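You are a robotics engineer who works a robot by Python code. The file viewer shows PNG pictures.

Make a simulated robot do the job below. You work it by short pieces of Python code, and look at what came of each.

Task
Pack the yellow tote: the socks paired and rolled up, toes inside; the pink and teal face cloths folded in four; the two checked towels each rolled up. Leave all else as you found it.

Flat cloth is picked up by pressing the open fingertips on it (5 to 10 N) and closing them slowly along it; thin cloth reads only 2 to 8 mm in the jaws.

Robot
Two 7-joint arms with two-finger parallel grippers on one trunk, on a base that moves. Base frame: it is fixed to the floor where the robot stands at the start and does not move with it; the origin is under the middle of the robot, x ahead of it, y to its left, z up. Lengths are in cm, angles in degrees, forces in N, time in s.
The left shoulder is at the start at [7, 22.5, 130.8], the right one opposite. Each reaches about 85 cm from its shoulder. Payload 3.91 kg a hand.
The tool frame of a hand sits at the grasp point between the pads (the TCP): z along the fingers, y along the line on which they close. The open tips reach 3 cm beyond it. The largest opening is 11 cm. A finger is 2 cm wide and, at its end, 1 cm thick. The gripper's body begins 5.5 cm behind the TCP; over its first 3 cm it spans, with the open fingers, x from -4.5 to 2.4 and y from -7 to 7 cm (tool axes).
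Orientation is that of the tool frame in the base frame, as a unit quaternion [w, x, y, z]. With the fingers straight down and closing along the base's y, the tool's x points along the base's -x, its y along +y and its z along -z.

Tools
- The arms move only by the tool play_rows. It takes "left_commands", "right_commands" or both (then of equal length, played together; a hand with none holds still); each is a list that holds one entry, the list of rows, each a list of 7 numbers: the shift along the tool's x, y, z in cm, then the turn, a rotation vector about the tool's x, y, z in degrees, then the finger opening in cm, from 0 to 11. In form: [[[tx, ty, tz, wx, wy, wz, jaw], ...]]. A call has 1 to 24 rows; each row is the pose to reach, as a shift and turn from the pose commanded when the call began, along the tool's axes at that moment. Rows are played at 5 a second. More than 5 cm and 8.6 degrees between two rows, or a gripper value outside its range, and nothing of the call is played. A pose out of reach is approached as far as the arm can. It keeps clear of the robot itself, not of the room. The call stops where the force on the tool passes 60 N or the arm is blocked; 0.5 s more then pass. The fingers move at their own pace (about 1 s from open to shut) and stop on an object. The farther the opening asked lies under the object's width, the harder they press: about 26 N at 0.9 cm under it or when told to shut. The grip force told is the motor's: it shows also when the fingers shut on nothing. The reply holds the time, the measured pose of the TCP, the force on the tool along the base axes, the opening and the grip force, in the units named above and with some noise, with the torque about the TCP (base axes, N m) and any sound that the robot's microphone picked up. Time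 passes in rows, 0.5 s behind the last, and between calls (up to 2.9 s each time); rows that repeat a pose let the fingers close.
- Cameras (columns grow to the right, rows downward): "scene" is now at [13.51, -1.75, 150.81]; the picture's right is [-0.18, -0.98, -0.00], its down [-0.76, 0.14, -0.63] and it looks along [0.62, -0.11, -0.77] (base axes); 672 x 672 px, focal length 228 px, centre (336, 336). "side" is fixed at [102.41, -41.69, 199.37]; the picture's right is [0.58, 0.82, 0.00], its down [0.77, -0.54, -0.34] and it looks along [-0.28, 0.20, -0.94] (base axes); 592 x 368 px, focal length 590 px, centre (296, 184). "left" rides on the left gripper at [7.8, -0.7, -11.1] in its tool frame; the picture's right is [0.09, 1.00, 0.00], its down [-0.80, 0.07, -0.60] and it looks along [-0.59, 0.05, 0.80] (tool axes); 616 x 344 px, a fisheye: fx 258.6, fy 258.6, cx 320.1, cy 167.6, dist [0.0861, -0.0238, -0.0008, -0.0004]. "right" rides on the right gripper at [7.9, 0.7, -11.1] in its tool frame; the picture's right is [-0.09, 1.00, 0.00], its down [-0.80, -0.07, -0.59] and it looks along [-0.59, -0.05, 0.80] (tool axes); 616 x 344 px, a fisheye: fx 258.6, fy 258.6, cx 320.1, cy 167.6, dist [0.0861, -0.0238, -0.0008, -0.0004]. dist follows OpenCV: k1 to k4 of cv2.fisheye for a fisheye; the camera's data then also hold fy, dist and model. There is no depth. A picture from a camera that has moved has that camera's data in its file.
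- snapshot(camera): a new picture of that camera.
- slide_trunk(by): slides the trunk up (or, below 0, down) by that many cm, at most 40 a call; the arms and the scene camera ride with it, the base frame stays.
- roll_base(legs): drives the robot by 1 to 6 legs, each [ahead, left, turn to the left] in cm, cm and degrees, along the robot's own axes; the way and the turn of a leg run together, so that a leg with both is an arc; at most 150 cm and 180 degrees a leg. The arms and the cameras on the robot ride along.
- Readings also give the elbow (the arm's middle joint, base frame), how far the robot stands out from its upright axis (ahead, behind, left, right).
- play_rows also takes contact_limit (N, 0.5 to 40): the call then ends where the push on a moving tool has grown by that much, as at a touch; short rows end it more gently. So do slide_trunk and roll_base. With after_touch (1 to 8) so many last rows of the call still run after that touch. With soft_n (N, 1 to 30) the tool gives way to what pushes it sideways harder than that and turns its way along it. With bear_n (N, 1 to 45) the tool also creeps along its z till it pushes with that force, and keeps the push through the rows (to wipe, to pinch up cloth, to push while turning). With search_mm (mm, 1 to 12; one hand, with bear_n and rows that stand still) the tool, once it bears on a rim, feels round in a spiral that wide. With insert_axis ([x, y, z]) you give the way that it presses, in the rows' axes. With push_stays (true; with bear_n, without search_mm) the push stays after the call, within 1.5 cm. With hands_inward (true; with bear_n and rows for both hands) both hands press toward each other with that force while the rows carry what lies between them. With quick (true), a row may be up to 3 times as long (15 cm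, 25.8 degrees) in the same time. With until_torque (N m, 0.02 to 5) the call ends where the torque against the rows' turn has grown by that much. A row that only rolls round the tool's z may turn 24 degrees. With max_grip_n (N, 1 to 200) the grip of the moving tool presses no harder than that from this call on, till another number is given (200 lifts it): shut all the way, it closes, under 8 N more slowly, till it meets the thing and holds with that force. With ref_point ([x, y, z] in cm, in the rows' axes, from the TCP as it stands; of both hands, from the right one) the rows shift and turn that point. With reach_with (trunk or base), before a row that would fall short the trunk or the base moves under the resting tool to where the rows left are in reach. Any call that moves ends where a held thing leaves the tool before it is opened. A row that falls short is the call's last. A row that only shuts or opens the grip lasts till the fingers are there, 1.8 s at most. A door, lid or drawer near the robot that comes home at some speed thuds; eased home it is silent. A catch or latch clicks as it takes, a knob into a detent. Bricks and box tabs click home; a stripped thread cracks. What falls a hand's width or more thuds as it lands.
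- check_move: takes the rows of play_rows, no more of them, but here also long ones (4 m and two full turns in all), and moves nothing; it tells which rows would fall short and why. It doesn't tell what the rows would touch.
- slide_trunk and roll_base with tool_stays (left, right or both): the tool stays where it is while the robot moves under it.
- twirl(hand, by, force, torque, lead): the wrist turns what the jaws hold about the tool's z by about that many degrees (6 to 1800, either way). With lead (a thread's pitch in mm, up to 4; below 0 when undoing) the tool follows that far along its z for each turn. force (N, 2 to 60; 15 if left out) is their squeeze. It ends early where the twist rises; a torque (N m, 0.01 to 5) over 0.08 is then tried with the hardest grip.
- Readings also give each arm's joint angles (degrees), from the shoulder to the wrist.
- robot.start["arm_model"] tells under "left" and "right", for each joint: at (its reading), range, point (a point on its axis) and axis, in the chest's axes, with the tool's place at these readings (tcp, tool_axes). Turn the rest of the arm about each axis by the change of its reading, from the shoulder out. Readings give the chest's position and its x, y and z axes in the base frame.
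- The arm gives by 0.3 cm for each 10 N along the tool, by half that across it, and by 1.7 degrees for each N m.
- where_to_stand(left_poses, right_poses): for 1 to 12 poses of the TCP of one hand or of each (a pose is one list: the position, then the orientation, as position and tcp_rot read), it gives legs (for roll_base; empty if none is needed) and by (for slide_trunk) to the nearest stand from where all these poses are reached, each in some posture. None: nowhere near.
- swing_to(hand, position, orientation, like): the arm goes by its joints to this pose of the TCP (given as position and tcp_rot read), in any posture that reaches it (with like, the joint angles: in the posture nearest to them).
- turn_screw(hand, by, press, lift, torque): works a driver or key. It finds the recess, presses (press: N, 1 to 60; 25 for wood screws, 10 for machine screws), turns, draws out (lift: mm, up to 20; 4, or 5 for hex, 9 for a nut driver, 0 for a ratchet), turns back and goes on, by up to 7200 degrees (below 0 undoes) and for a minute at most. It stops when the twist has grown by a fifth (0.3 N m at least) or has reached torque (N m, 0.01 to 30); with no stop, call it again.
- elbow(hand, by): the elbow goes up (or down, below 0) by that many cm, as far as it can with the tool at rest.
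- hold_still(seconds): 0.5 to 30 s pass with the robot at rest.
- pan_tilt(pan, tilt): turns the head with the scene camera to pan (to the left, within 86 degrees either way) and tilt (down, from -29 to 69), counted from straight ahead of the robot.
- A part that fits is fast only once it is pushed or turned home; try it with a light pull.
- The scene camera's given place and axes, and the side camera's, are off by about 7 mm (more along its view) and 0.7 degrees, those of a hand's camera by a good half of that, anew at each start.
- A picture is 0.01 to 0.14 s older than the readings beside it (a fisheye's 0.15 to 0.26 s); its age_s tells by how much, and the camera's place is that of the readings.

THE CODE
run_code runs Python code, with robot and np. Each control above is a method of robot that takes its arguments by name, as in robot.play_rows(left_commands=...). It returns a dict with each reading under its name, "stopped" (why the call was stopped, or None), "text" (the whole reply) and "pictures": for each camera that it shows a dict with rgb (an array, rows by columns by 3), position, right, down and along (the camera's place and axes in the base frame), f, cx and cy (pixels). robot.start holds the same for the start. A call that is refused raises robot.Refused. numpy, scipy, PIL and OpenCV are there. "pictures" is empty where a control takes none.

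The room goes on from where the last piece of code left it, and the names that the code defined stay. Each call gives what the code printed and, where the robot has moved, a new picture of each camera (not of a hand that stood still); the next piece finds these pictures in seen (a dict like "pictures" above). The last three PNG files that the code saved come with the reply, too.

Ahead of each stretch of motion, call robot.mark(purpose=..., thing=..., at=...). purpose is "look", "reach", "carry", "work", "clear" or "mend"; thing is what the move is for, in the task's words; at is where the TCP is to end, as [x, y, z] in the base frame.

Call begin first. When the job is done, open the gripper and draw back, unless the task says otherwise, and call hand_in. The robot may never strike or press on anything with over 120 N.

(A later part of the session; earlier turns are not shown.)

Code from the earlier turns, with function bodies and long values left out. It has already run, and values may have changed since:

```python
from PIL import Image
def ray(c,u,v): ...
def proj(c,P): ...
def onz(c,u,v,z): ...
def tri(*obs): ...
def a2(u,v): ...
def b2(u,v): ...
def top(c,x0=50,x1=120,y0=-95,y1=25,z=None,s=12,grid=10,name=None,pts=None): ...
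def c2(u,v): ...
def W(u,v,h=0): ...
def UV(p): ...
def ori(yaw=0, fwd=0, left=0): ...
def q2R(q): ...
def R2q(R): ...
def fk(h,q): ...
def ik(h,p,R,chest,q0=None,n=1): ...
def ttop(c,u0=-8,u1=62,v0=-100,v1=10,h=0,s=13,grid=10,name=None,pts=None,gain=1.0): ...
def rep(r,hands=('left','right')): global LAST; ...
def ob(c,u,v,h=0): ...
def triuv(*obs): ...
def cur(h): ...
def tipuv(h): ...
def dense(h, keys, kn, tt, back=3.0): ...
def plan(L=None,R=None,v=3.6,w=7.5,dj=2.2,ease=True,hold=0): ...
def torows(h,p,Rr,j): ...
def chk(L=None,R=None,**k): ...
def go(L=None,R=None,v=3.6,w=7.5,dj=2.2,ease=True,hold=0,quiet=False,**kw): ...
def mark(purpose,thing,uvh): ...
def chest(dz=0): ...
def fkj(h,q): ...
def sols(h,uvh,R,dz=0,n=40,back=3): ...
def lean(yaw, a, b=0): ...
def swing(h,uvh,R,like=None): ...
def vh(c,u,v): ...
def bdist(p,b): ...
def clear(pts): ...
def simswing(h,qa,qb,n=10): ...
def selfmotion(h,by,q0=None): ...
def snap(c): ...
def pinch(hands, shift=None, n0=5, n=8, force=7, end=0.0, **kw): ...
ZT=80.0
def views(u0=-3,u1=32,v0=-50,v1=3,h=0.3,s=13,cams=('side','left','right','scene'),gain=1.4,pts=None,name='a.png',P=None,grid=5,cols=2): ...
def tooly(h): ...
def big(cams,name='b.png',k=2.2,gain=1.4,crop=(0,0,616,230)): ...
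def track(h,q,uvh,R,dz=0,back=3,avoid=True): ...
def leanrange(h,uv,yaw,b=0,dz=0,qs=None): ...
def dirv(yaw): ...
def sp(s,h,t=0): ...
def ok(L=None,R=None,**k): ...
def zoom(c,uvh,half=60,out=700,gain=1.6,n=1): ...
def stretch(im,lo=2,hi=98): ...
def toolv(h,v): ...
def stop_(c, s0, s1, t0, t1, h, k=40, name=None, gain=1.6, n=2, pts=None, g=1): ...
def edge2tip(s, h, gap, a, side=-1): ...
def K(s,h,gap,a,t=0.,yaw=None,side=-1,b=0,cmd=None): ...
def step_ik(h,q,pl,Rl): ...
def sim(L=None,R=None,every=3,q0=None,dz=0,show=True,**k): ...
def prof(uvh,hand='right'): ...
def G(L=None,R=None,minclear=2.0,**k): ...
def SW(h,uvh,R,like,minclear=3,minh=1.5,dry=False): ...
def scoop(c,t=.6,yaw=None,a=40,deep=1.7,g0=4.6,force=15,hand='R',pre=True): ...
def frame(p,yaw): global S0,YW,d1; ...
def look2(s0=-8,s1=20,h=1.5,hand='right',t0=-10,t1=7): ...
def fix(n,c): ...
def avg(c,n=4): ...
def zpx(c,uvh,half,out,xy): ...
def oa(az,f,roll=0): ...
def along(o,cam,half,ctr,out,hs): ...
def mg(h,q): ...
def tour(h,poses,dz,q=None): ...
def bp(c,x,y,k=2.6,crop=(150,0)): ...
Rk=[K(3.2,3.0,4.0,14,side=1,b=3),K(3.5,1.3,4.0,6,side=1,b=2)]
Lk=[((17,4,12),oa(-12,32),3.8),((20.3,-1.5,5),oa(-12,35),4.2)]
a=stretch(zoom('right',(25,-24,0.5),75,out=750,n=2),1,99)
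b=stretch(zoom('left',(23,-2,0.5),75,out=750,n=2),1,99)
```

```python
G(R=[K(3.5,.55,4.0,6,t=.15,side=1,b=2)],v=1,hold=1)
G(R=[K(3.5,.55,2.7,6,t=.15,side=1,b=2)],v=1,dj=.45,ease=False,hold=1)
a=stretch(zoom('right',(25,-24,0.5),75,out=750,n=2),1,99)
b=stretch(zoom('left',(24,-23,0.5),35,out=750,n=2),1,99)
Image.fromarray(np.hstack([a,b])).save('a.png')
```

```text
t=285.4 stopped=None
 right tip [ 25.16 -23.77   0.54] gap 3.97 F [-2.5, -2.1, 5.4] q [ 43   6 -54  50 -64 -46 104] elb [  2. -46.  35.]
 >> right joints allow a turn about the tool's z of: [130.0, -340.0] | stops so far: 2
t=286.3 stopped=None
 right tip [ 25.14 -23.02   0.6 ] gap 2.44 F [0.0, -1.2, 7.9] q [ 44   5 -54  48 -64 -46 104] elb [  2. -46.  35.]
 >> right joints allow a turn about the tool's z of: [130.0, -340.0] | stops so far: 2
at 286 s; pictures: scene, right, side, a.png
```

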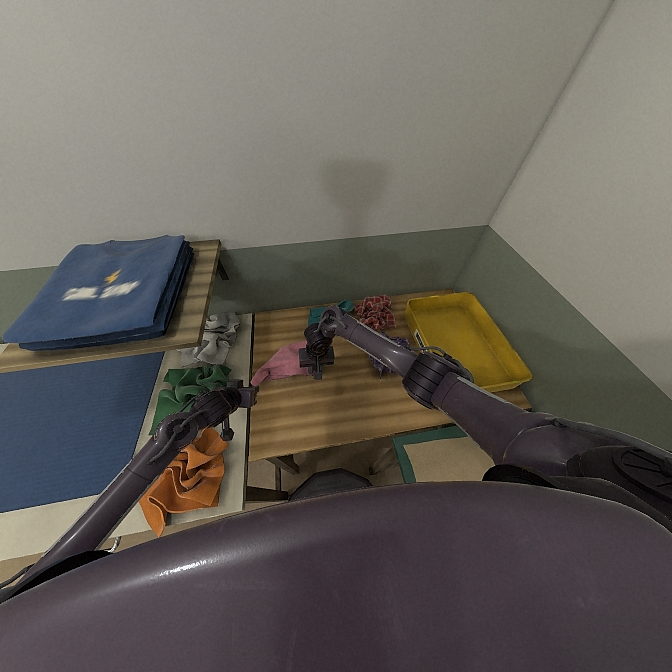

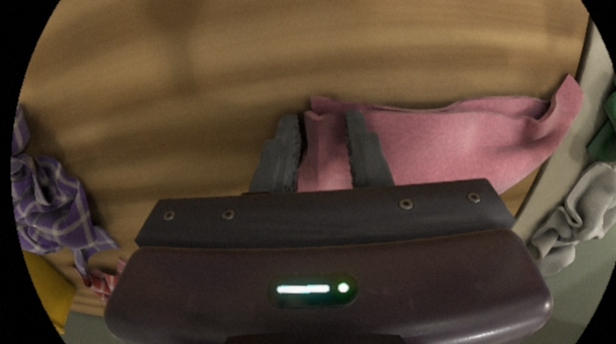

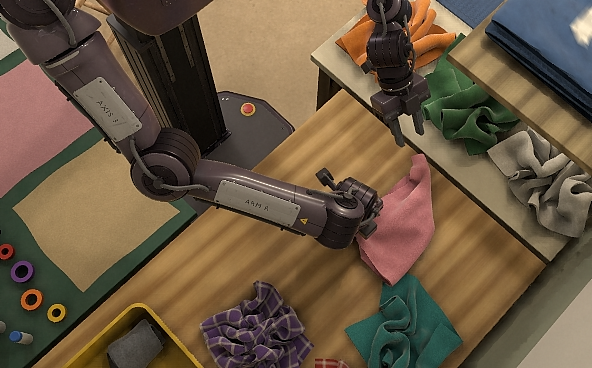

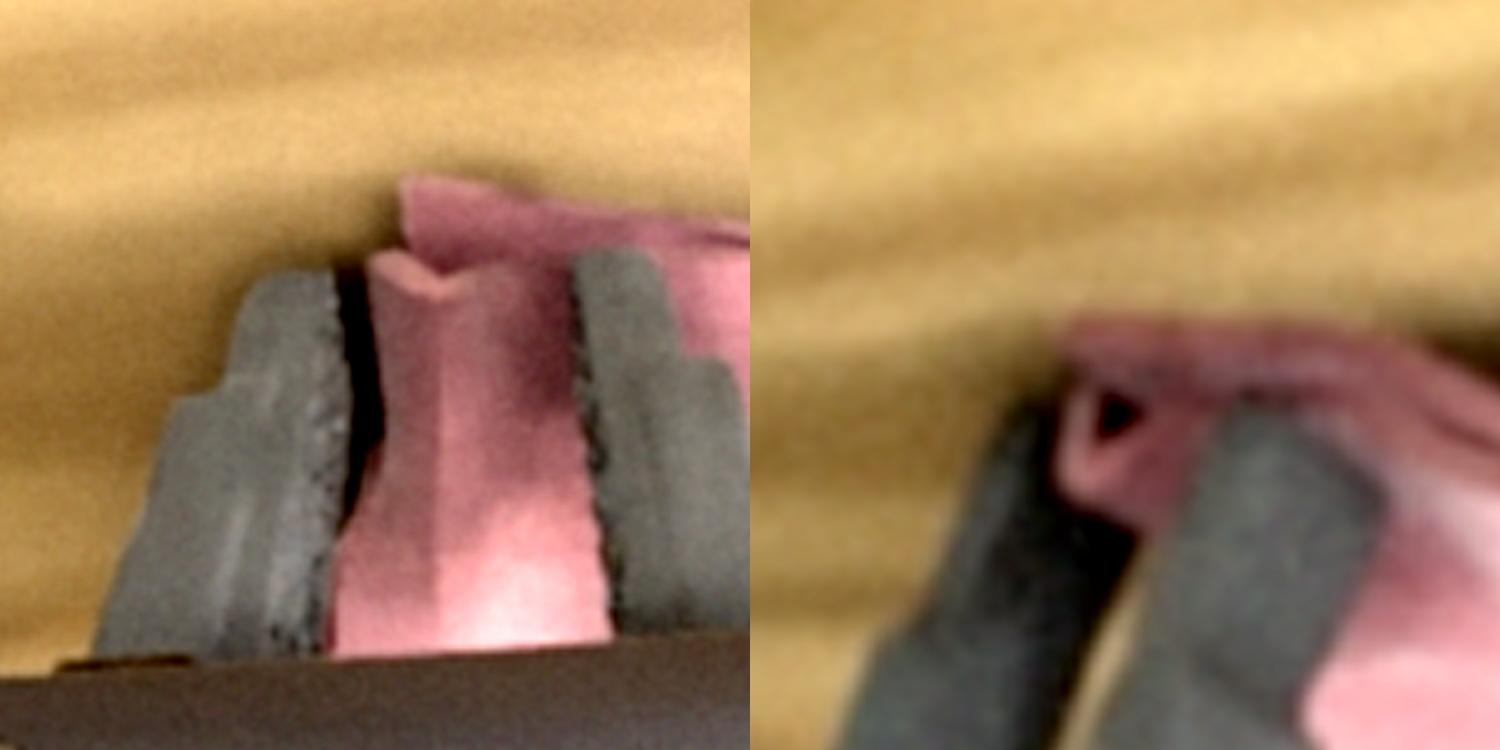

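```python
G(R=[K(3.5,.68,2.2,-3,t=.15,side=1,b=2),K(3.5,.75,1.3,-4,t=.15,side=1,b=2),K(3.5,.75,.5,-4,t=.15,side=1,b=2,cmd=0)],v=1,dj=.6,w=4,ease=False,hold=2)
a=stretch(zoom('right',(25,-23,0.5),75,out=750,n=2),1,99)
G(R=[((25.2,-22,3.5),lean(0,0,10),0)],v=2)
b=stretch(zoom('right',(25,-22,2.5),75,out=750,n=2),1,99)
Image.fromarray(np.hstack([a,b])).save('a.png')
```

```text
t=288.2 stopped=None
 right tip [ 25.01 -21.97   0.76] gap 0.52 F [-2.9, -1.3, 11.2] q [ 47  -4 -56  38 -65 -55 107] elb [  3. -41.  36.]
 >> right joints allow a turn about the tool's z of: [130.0, -340.0] | stops so far: 2
t=289.1 stopped=None
 right tip [ 25.06 -22.25   3.1 ] gap 0.46 F [1.0, -1.2, -0.4] q [ 42   6 -58  60 -64 -56 112] elb [  1. -46.  34.]
 >> right joints allow a turn about the tool's z of: [150.0, -350.0] | stops so far: 2
at 289 s; pictures: scene, right, side, a.png
```

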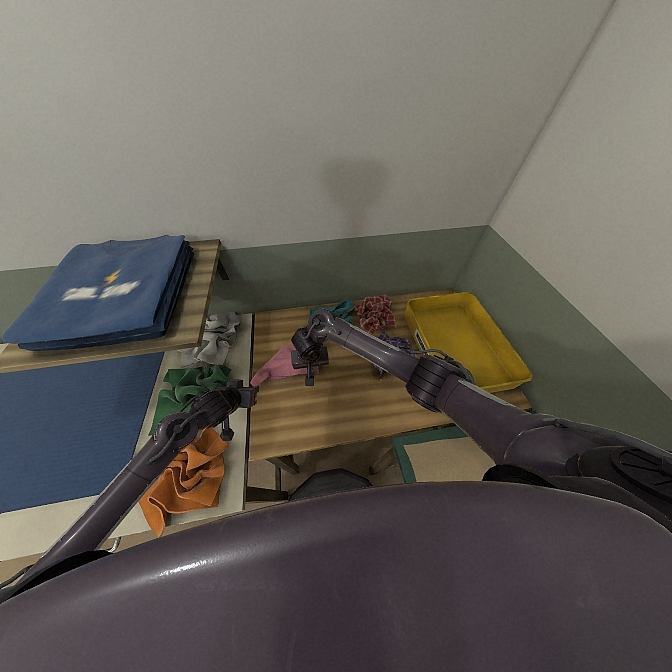

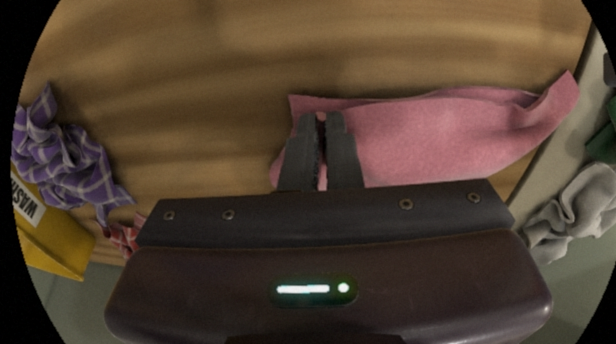

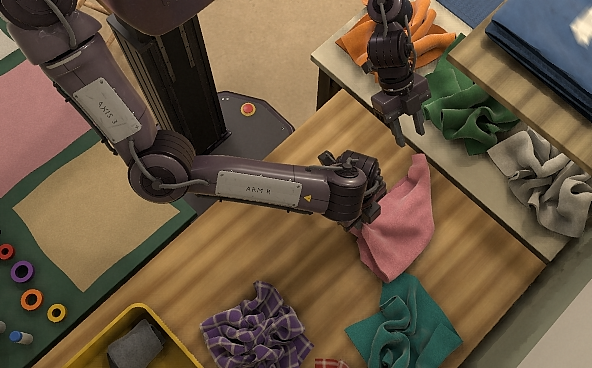

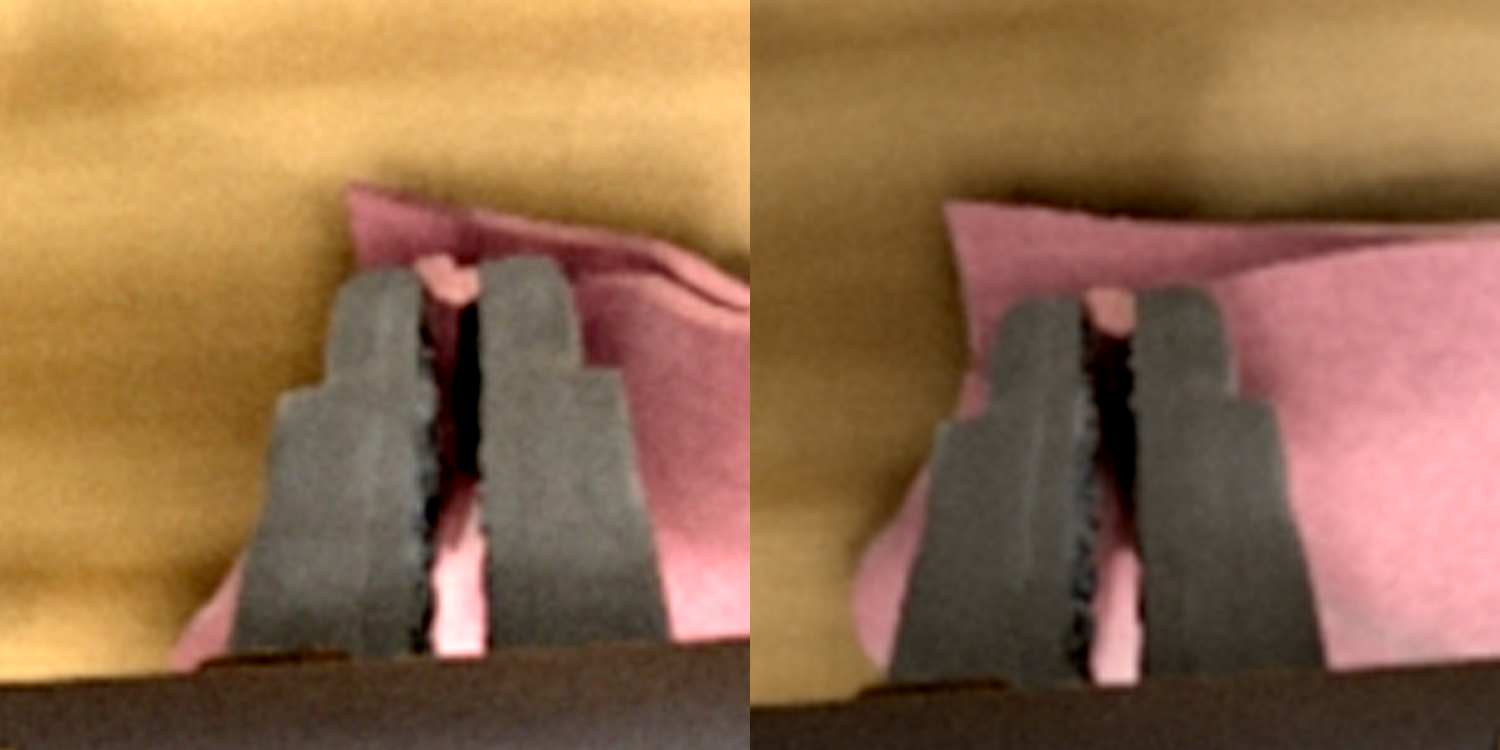

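```python
cl=avg('left',3);cs=avg('side',4);cr=avg('right',2)
views(17,32,-12,5,0.8,s=40,cams=('left','side'),gain=1.3,name='b.png',P={'left':cl,'side':cs},grid=2)
```

```text
at 289 s; pictures: b.png
```

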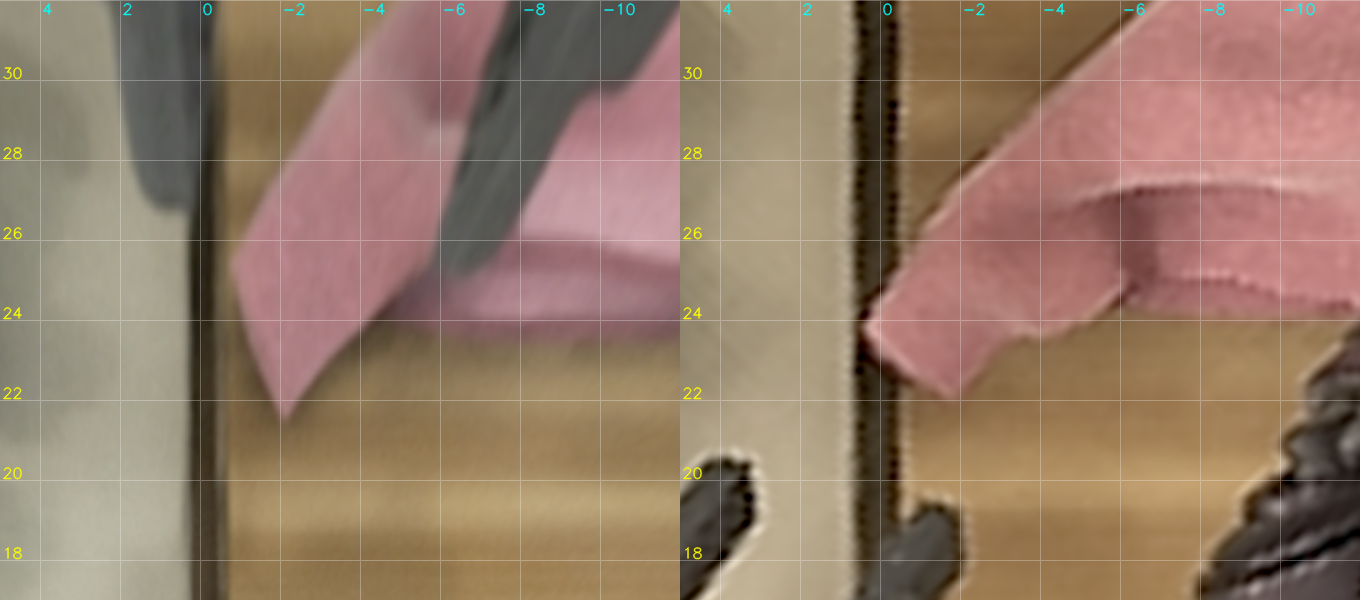

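```python
mark('reach','pink face cloth',(24.1,-1.6,0.7))
G(L=[((23.2,-1.4,2.6),oa(-20,30),4.8),((24.2,-1.6,0.7),oa(-22,28),4.8)],v=2,quiet=True)
a=stretch(zoom('left',(24,-2,0.5),75,out=750,n=1),1,99)
G(L=[((24.2,-1.9,0.7),None,2.4),((24.2,-2.0,0.7),None,0)],v=1,dj=.9,ease=False,hold=2)
b=stretch(zoom('left',(24,-2,0.5),75,out=750,n=2),1,99)
Image.fromarray(np.hstack([a,b])).save('a.png')
```

```text
t=298.0 stopped=None
 left tip [24.19 -1.97  0.72] gap 0.41 F [-0.2, -1.2, 1.7] q [  5  34 -26  89 -34 -40  46] elb [-16.  16.  31.]
 >> left joints allow a turn about the tool's z of: [290.0, -140.0] | stops so far: 2
at 298 s; pictures: scene, left, side, a.png
```

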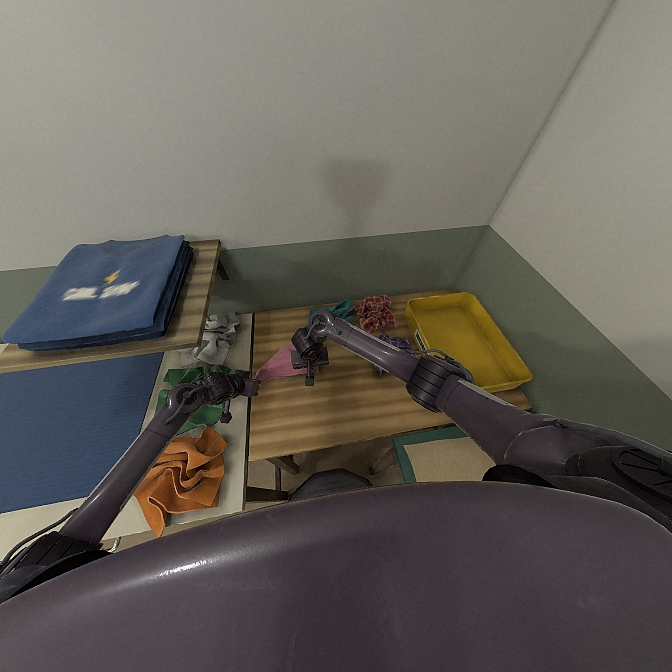

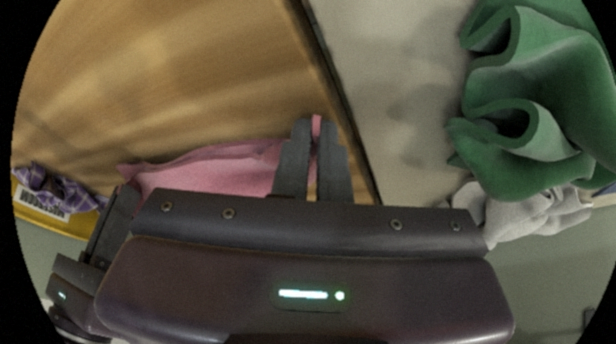

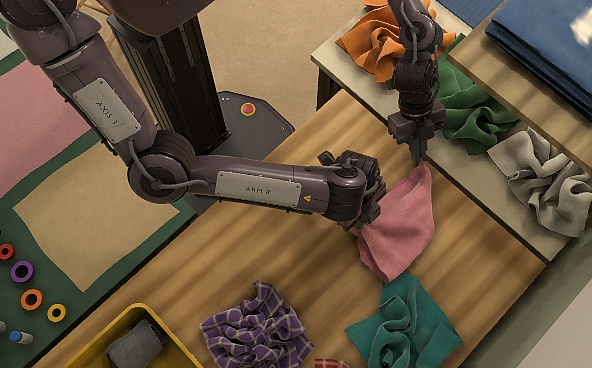

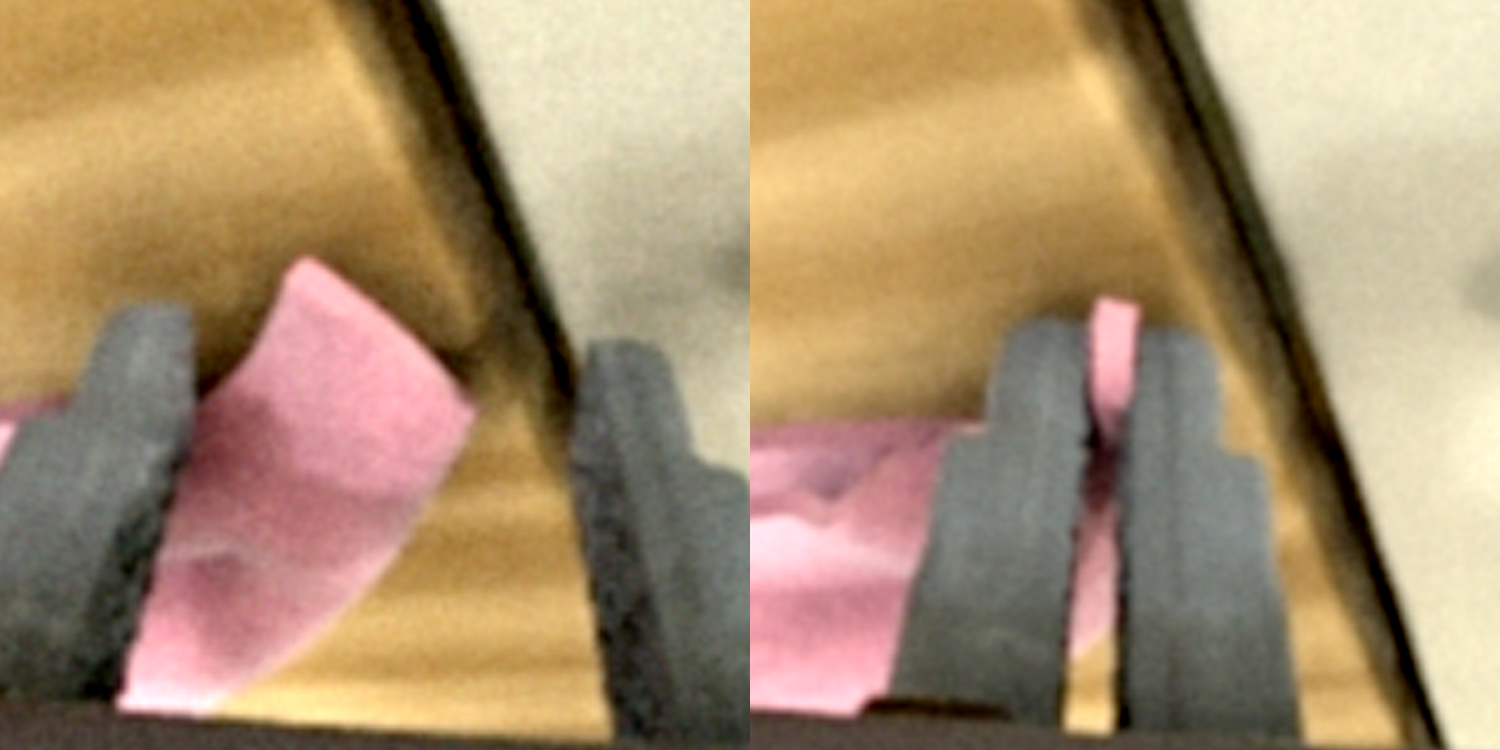

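```python
Lk=[((24,-4.5,7),oa(-16,30),0),((23.5,-8.5,19),oa(-8,38),0),((22.5,-10.5,30),oa(-5,48),0)]
Rk=[((24.5,-25.5,7.5),oa(0,20),0),((23.5,-29.8,19),oa(3,36),0),((22.5,-32,30),oa(5,48),0)]
print(ok(Lk,Rk)); o=sim(Lk,Rk,every=3)
```

```text
10 rows: every row is in reach
l 0 err 0.0 [  5  34 -26  92 -35 -43  48] elb [-16.  16.  31.] (3.3, 'Lshelf', 3)
l 3 err 0.0 [  2  32 -22 109 -37 -58  59] elb [-17.  16.  30.] (3.2, 'Lshelf', 4)
l 6 err 0.0 [  2  28 -20 123 -39 -72  65] elb [-17.  14.  29.] (6.8, 'Lshelf', 4)
l 9 err 0.0 [  4  24 -20 133 -39 -81  66] elb [-16.  12.  28.] (11.6, 'Lstack', 3)
left worst (1.9, 'Lshelf', 3)
r 0 err 0.0 [ 41  10 -58  66 -64 -57 114] elb [  1. -48.  34.] (15.3, 'table', 4)
r 3 err 0.0 [ 37  25 -58  96 -64 -65 121] elb [ -2. -56.  35.] (18.5, 'Rshelf', 0)
r 6 err 0.0 [ 36  33 -51 116 -75 -70 129] elb [ -3. -60.  36.] (16.0, 'Rshelf', 0)
r 9 err 0.0 [ 71  42 -79 129 -84 -59 162] elb [  3. -63.  49.] (20.1, 'Rboard', 0)
right worst (15.3, 'table', 4)
at 298 s; pictures: scene, side
```

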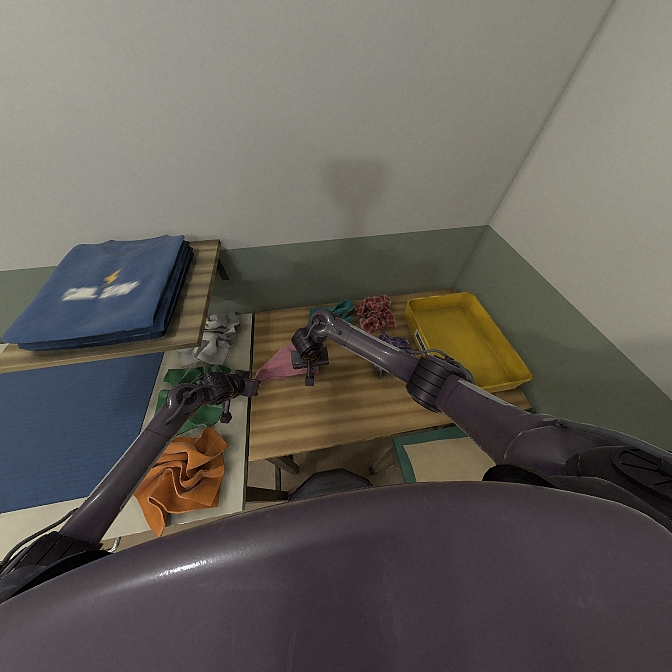

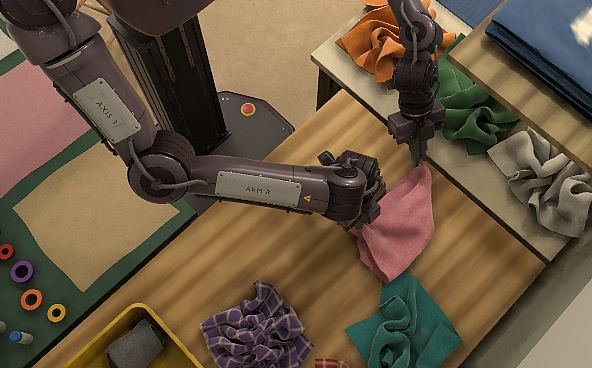

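```python
Lk=[((21.5,-4.5,6),oa(-14,32),0),((21,-8,18),oa(-8,42),0),((22,-9.5,29),oa(-4,54),0)]
Rk=[((22.5,-25.3,6.5),oa(-3,26),0),((21,-29.3,18),oa(-4,42),0),((22,-31,29),oa(-3,54),0)]
print(ok(Lk,Rk)); o=sim(Lk,Rk,every=3)
```

```text
10 rows: every row is in reach
l 0 err 0.0 [  3  34 -26  92 -33 -42  47] elb [-17.  17.  31.] (4.4, 'Lshelf', 3)
l 3 err 0.0 [ -4  37 -27 113 -21 -54  52] elb [-20.  18.  31.] (6.1, 'Lshelf', 4)
l 6 err 0.0 [ -2  41 -32 128  -8 -65  52] elb [-19.  19.  32.] (8.2, 'Lshelf', 4)
l 9 err 0.0 [ 16  51 -50 136  11 -72  53] elb [-13.  23.  37.] (11.1, 'Lshelf', 4)
left worst (4.4, 'Lshelf', 3)
r 0 err 0.0 [ 40  10 -60  67 -62 -58 114] elb [  0. -48.  34.] (14.6, 'table', 4)
r 3 err 0.0 [ 38  29 -71 101 -46 -70 120] elb [ -2. -58.  35.] (17.6, 'Rshelf', 0)
r 6 err 0.0 [ 36  37 -64 120 -51 -82 123] elb [ -4. -61.  36.] (15.1, 'Rshelf', 0)
r 9 err 0.0 [ 32  37 -52 129 -54 -88 116] elb [ -6. -62.  35.] (13.9, 'Rshelf', 0)
right worst (13.9, 'Rshelf', 0)
at 298 s; pictures: scene, side
```

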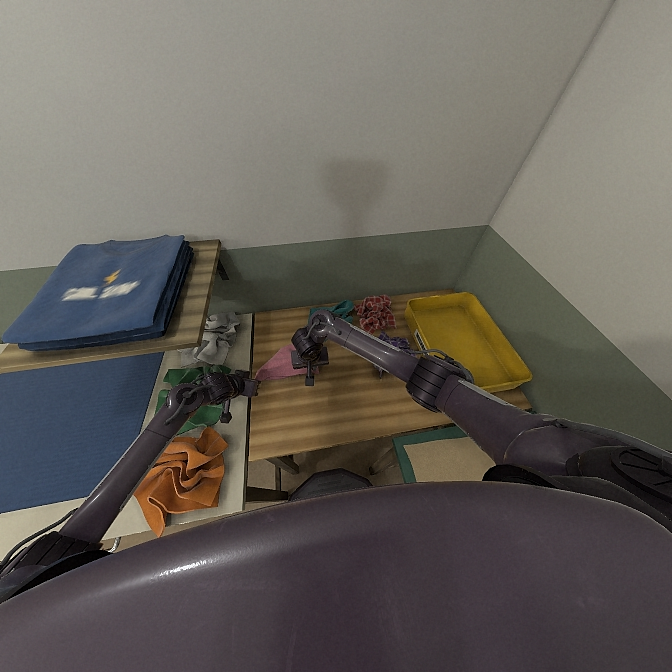

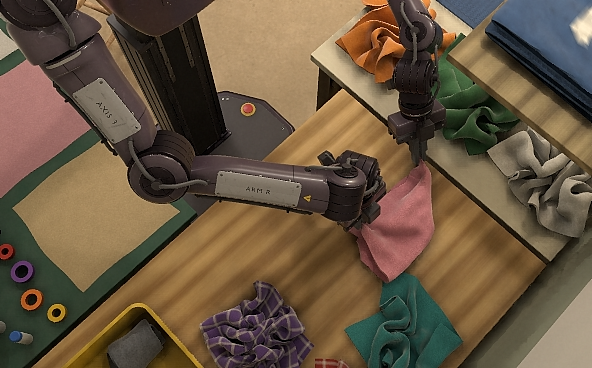

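```python
mark('work','pink face cloth',(22,-31,29))
G(Lk,Rk,v=3.2,hold=2)
Image.fromarray(np.hstack([zoom('side',(24,-20,17),110,out=800,gain=1.3,n=2),stretch(zoom('scene',(23,-20,15),90,out=800,gain=1.3,n=2),1,99)])).save('a.png')
```

```text
t=301.8 stopped=None
 left tip [22.02 -9.69 28.97] gap 0.41 F [0.3, -2.1, 0.1] q [ 18  52 -54 136  14 -72  53] elb [-13.  23.  38.]
 right tip [ 21.89 -30.98  28.92] gap 0.46 F [0.3, 0.7, -0.6] q [ 31  36 -51 130 -55 -89 117] elb [ -6. -61.  35.]
 >> left joints allow a turn about the tool's z of: [360.0, -160.0] | right joints allow a turn about the tool's z of: [130.0, -300.0] | stops so far: 2
at 303 s; pictures: scene, right, left, side, a.png
```

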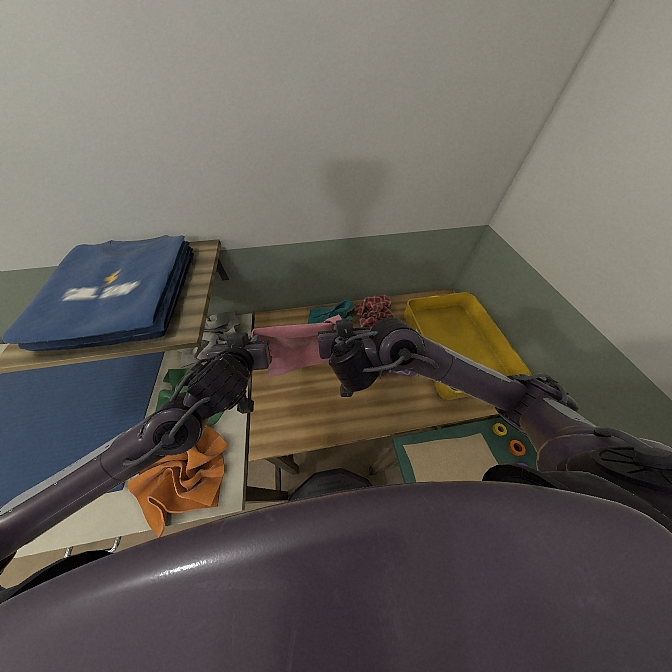

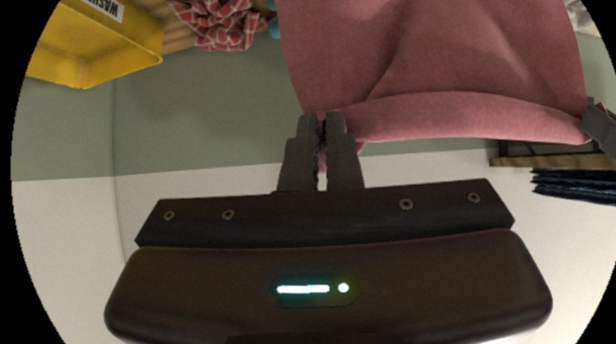

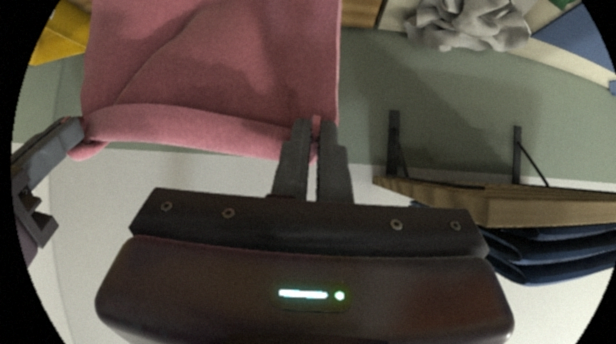

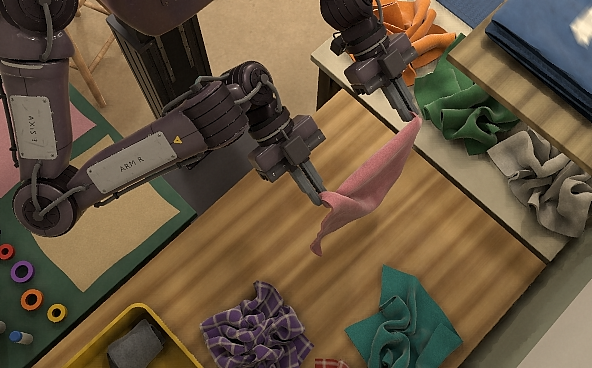

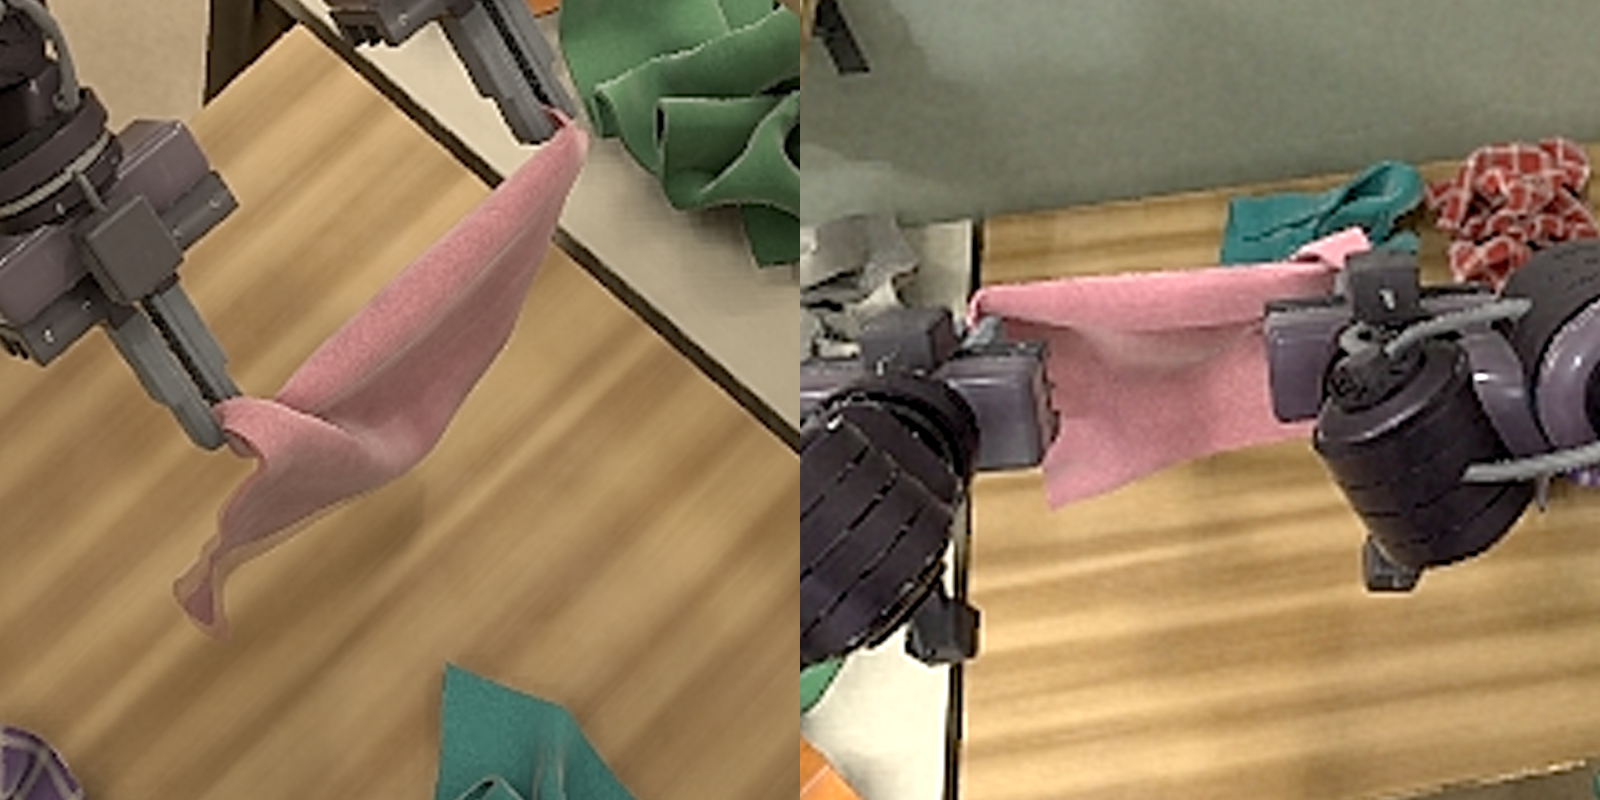

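```python
o=zpx('scene',(23,-20,15),90,800,(252,508));p,d=ray(*o)
cs=fix('side',snap('side'))
print(along(o,cs,110,(24,-20,17),800,[10,8,6,4,2]))
o=zpx('side',(24,-20,17),110,800,(222,640));print([UV(onz(*o,ZT+h)).round(1).tolist() for h in (2,4,6,8)])
o=zpx('side',(24,-20,17),110,800,(176,590));print([UV(onz(*o,ZT+h)).round(1).tolist() for h in (2,4,6,8)])
for u0,f0 in ((14,42),(13,36),(15,45)):
    Lk=[((u0+2.5,-9.6,28),oa(-4,f0+4),0),((u0,-9.6,25),oa(-4,f0),0),((u0+3,-9.6,21.5),oa(-4,f0-2),0),((30,-9.6,12),oa(-4,32),0)]
    Rk=[((u0+2.5,-31,28),oa(-3,f0+4),0),((u0,-31,25),oa(-3,f0),0),((u0+3,-31,21.5),oa(-3,f0-2),0),((30,-31,12),oa(-2,32),0)]
    print(u0,f0,ok(Lk,Rk)); o=sim(Lk,Rk,every=3)
```

```text
[([19.1, -8.8, 10.0], [458, 249]), ([20.1, -8.3, 8.0], [472, 269]), ([21.1, -7.9, 6.0], [485, 289]), ([22.1, -7.4, 4.0], [498, 309]), ([23.2, -6.9, 2.0], [510, 327])]
[[24.4, -32.5, 2.0], [24.7, -32.8, 4.0], [24.9, -33.2, 6.0], [25.2, -33.6, 8.0]]
[[20.5, -32.3, 2.0], [20.9, -32.6, 4.0], [21.2, -33.0, 6.0], [21.5, -33.4, 8.0]]
14 42 10 rows: every row is in reach
l 0 err 0.0 [ 12  49 -47 138  11 -75  50] elb [-14.  22.  36.] (12.5, 'Lshelf', 4)
l 3 err 0.0 [ -2  44 -42 138  11 -77  44] elb [-19.  20.  33.] (13.3, 'Lshelf', 4)
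l 6 err 0.0 [ -3  22 -27 117  -2 -72  32] elb [-20.  11.  28.] (7.3, 'Lshelf', 4)
l 9 err 0.0 [  7  12 -22  98  -8 -69  29] elb [-14.   6.  27.] (3.8, 'Lshelf', 3)
left worst (3.8, 'Lshelf', 3)
r 0 err 0.0 [ 22  33 -43 132 -54 -91 108] elb [ -9. -60.  32.] (12.1, 'Rshelf', 1)
r 3 err 0.0 [ 10  31 -40 132 -52 -91 103] elb [-14. -59.  30.] (9.1, 'Rshelf', 1)
r 6 err 0.0 [ 26  33 -50 111 -48 -75 106] elb [ -7. -60.  33.] (13.5, 'Rshelf', 1)
r 9 err 0.0 [ 35  28 -54  91 -44 -64 100] elb [ -3. -57.  34.] (17.2, 'Rshelf', 0)
right worst (9.0, 'Rshelf', 1)
13 36 11 rows: every row is in reach
l 0 err 0.0 [  8  45 -42 138   9 -76  47] elb [-16.  21.  34.] (12.2, 'Lshelf', 4)
l 3 err 0.0 [ -9  35 -33 141   8 -85  35] elb [-22.  17.  31.] (14.7, 'Lshelf', 4)
l 6 err 0.0 [ -7  19 -26 122   4 -78  24] elb [-21.   9.  27.] (8.4, 'Lshelf', 4)
l 9 err 0.0 [  4  10 -21 101   0 -71  20] elb [-16.   5.  26.] (4.8, 'Lshelf', 3)
l 10 err 0.0 [  6   9 -21  98  -1 -69  19] elb [-15.   4.  26.] (4.3, 'Lshelf', 3)
left worst (4.3, 'Lshelf', 3)
r 0 err 0.0 [ 20  31 -40 131 -54 -91 105] elb [ -9. -59.  32.] (12.1, 'Rshelf', 1)
r 3 err 0.0 [ -3  18 -28 136 -49 -97  85] elb [-19. -53.  27.] (12.0, 'Rshelf', 1)
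r 6 err 0.0 [ 11  24 -34 117 -49 -84  91] elb [-13. -56.  29.] (12.2, 'Rshelf', 1)
r 9 err 0.0 [ 27  26 -46  96 -39 -69  89] elb [ -6. -57.  32.] (15.9, 'Rshelf', 0)
r 10 err 0.0 [ 29  25 -47  92 -38 -67  88] elb [ -5. -56.  32.] (16.5, 'Rshelf', 0)
right worst (12.0, 'Rshelf', 1)
15 45 9 rows: every row is in reach
l 0 err 0.0 [ 15  52 -52 138  13 -75  52] elb [-14.  23.  37.] (12.5, 'Lshelf', 4)
l 3 err 0.0 [  2  46 -45 133   9 -73  49] elb [-18.  21.  34.] (11.8, 'Lshelf', 4)
l 6 err 0.0 [  3  23 -28 111 -10 -69  42] elb [-17.  11.  28.] (6.2, 'Lshelf', 4)
l 8 err 0.0 [  9  15 -24  97 -16 -69  39] elb [-13.   7.  27.] (3.0, 'Lshelf', 3)
left worst (3.0, 'Lshelf', 3)
r 0 err 0.0 [ 24  35 -46 132 -54 -91 111] elb [ -8. -61.  33.] (12.3, 'Rshelf', 1)
r 3 err 0.0 [ 22  36 -50 127 -54 -86 115] elb [ -9. -61.  33.] (11.0, 'Rshelf', 1)
r 6 err 0.0 [ 37  35 -61 105 -48 -68 113] elb [ -3. -60.  36.] (15.8, 'Rshelf', 0)
r 8 err 0.0 [ 41  29 -61  91 -48 -61 109] elb [ -1. -58.  36.] (18.0, 'Rshelf', 0)
right worst (9.2, 'Rshelf', 1)
at 305 s; pictures: scene, side
```

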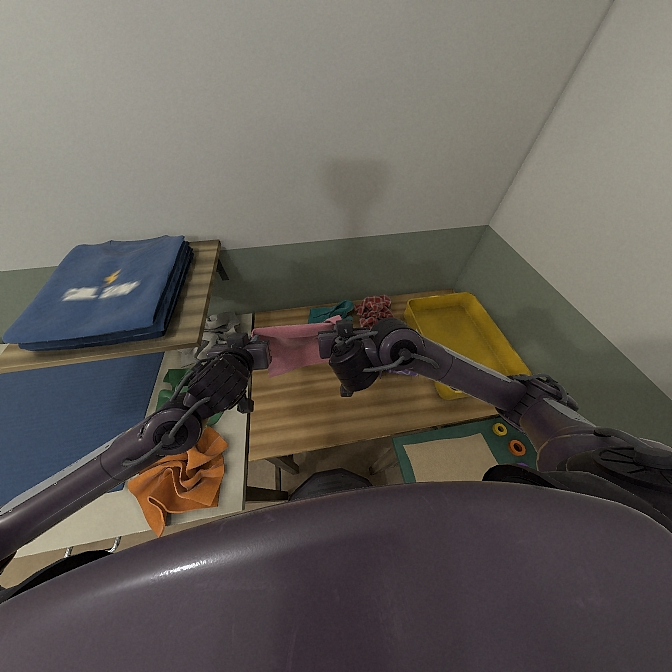

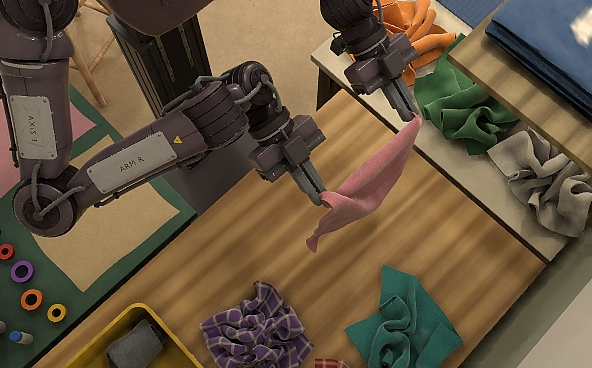

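```python
u0,f0=13,36
Lk=[((u0+2.5,-10.5,28),oa(-4,f0+4),0),((u0,-11.3,25.5),oa(-4,f0),0),((u0+2.8,-11.5,22),oa(-4,f0-2),0),((29,-11.5,10.5),oa(-4,32),0)]
Rk=[((u0+2.5,-32,28),oa(-3,f0+4),0),((u0,-32.8,25.5),oa(-3,f0),0),((u0+2.8,-33,22),oa(-3,f0-2),0),((29,-33,10.5),oa(-2,32),0)]
mark('work','pink face cloth',(29,-33,10.5))
G(Lk,Rk,v=2.2,hold=1)
cs=avg('side',3);cc=avg('scene',3)
views(5,40,-42,-2,0.3,s=20,cams=('side','scene'),P={'side':cs,'scene':cc},gain=1.3)
```

```text
t=309.2 stopped=None
 left tip [ 29.06 -11.45  10.54] gap 0.41 F [0.1, -2.8, 0.9] q [  6  14 -27  98  -4 -67  29] elb [-15.   6.  27.]
 right tip [ 29.02 -33.05  10.56] gap 0.46 F [-0.5, 0.1, 0.0] q [ 25  29 -48  95 -33 -66  85] elb [ -7. -58.  32.]
 >> left joints allow a turn about the tool's z of: [330.0, -80.0] | right joints allow a turn about the tool's z of: [190.0, -340.0] | stops so far: 2
at 309 s; pictures: scene, right, left, side, a.png
```

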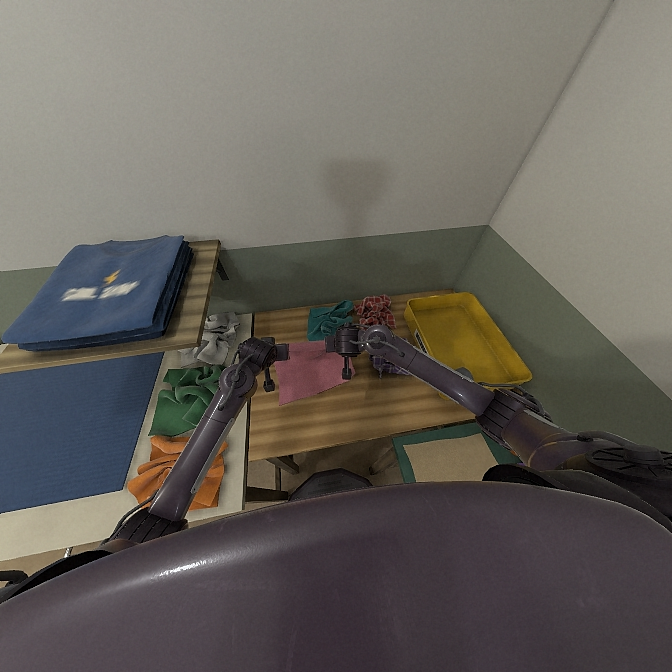

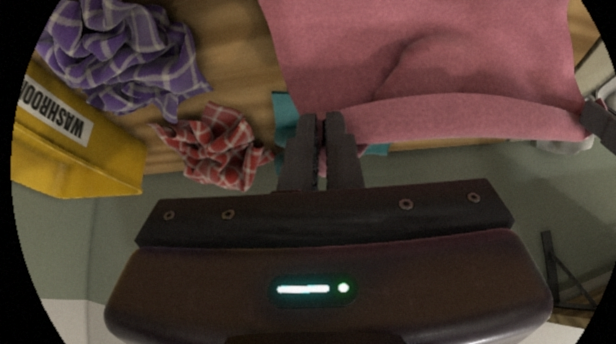

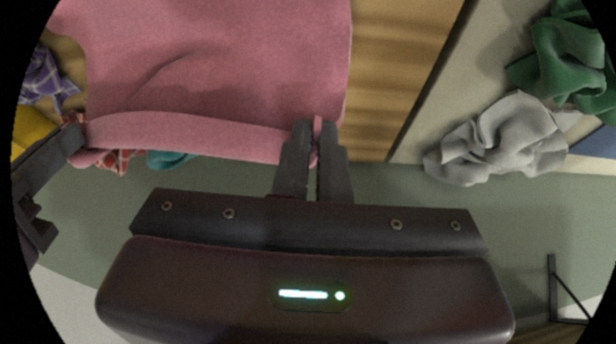

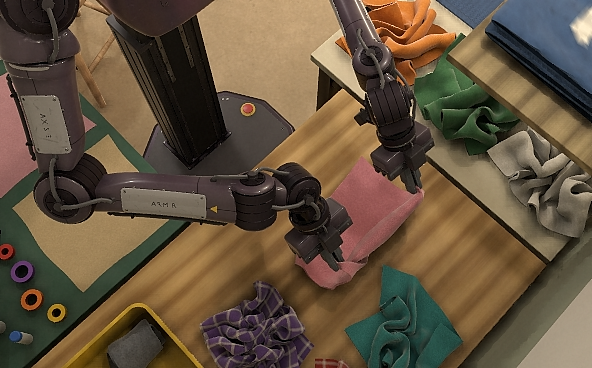

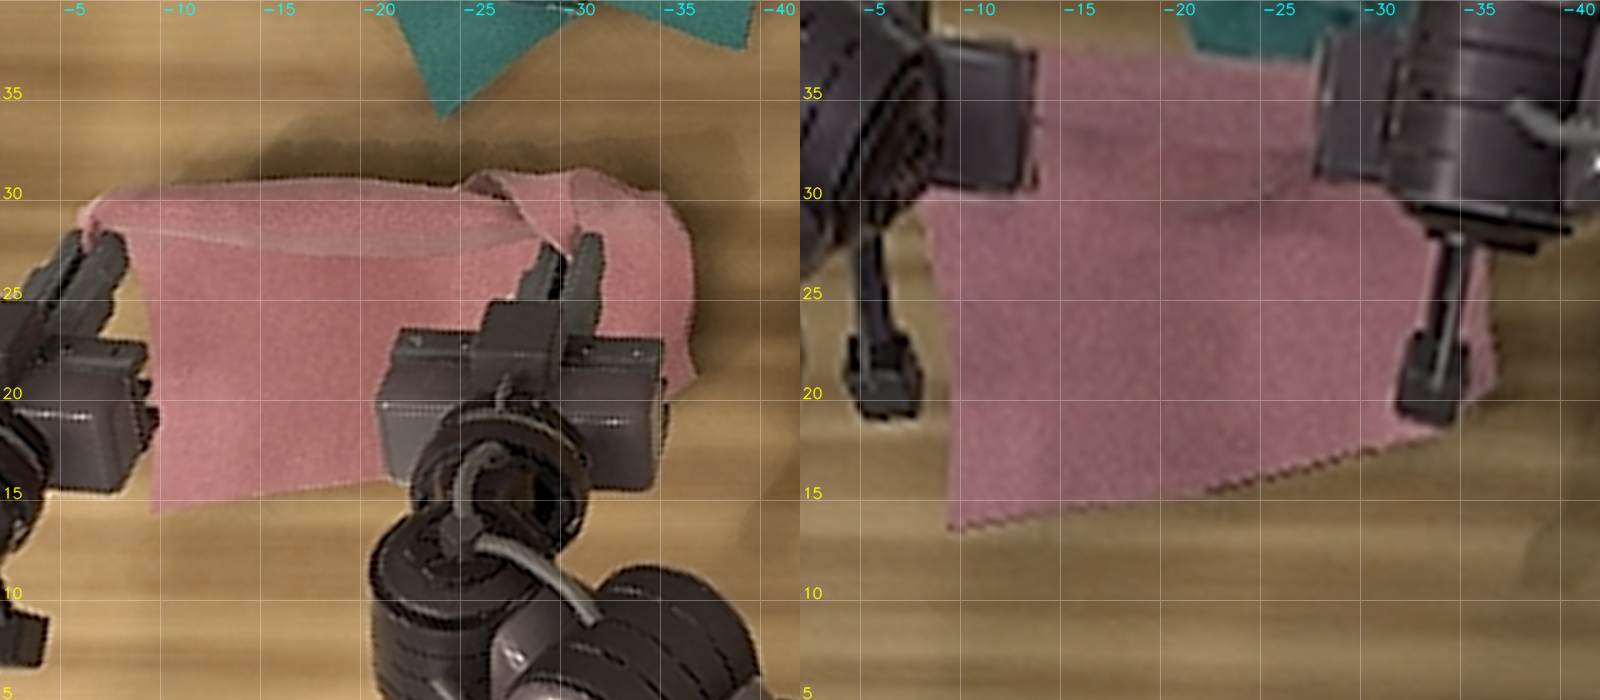

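```python
Lk=[((33,-12.3,8.5),oa(-2,36),0),((37,-12.6,8),oa(-2,40),0)]
Rk=[((33.8,-33.8,8.5),oa(-2,36),0),((39,-34,8),oa(-2,40),0)]
o=sim(Lk,Rk,every=30)
mark('mend','pink face cloth',(39,-34,8))
G(Lk,Rk,v=1.8,hold=1)
cs=avg('side',3);cc=avg('scene',3)
views(8,45,-42,-2,0.3,s=20,cams=('side','scene'),P={'side':cs,'scene':cc},gain=1.3)
```

```text
l 0 err 0.0 [  9  13 -30  93  -1 -64  30] elb [-13.   6.  27.] (6.0, 'Lshelf', 3)
l 3 err 0.0 [ 19  11 -34  77   4 -53  30] elb [-9.  5. 28.] (6.0, 'Lshelf', 3)
left worst (6.0, 'Lshelf', 3)
r 0 err 0.0 [ 28  29 -51  91 -28 -62  83] elb [ -6. -58.  33.] (15.2, 'Rshelf', 0)
r 3 err 0.0 [ 38  25 -60  73 -15 -50  76] elb [ -2. -56.  35.] (15.6, 'table', 4)
right worst (15.2, 'Rshelf', 0)
t=311.2 stopped=None
 left tip [ 36.95 -12.58   7.95] gap 0.41 F [-0.9, -3.5, -0.5] q [ 18  11 -34  79   4 -53  30] elb [-9.  5. 28.]
 right tip [ 38.96 -33.95   7.99] gap 0.46 F [-0.9, 0.8, 0.0] q [ 37  25 -59  74 -15 -51  75] elb [ -2. -56.  34.]
 >> left joints allow a turn about the tool's z of: [330.0, -60.0] | right joints allow a turn about the tool's z of: [150.0, -330.0] | stops so far: 2
at 311 s; pictures: scene, right, left, side, a.png
```

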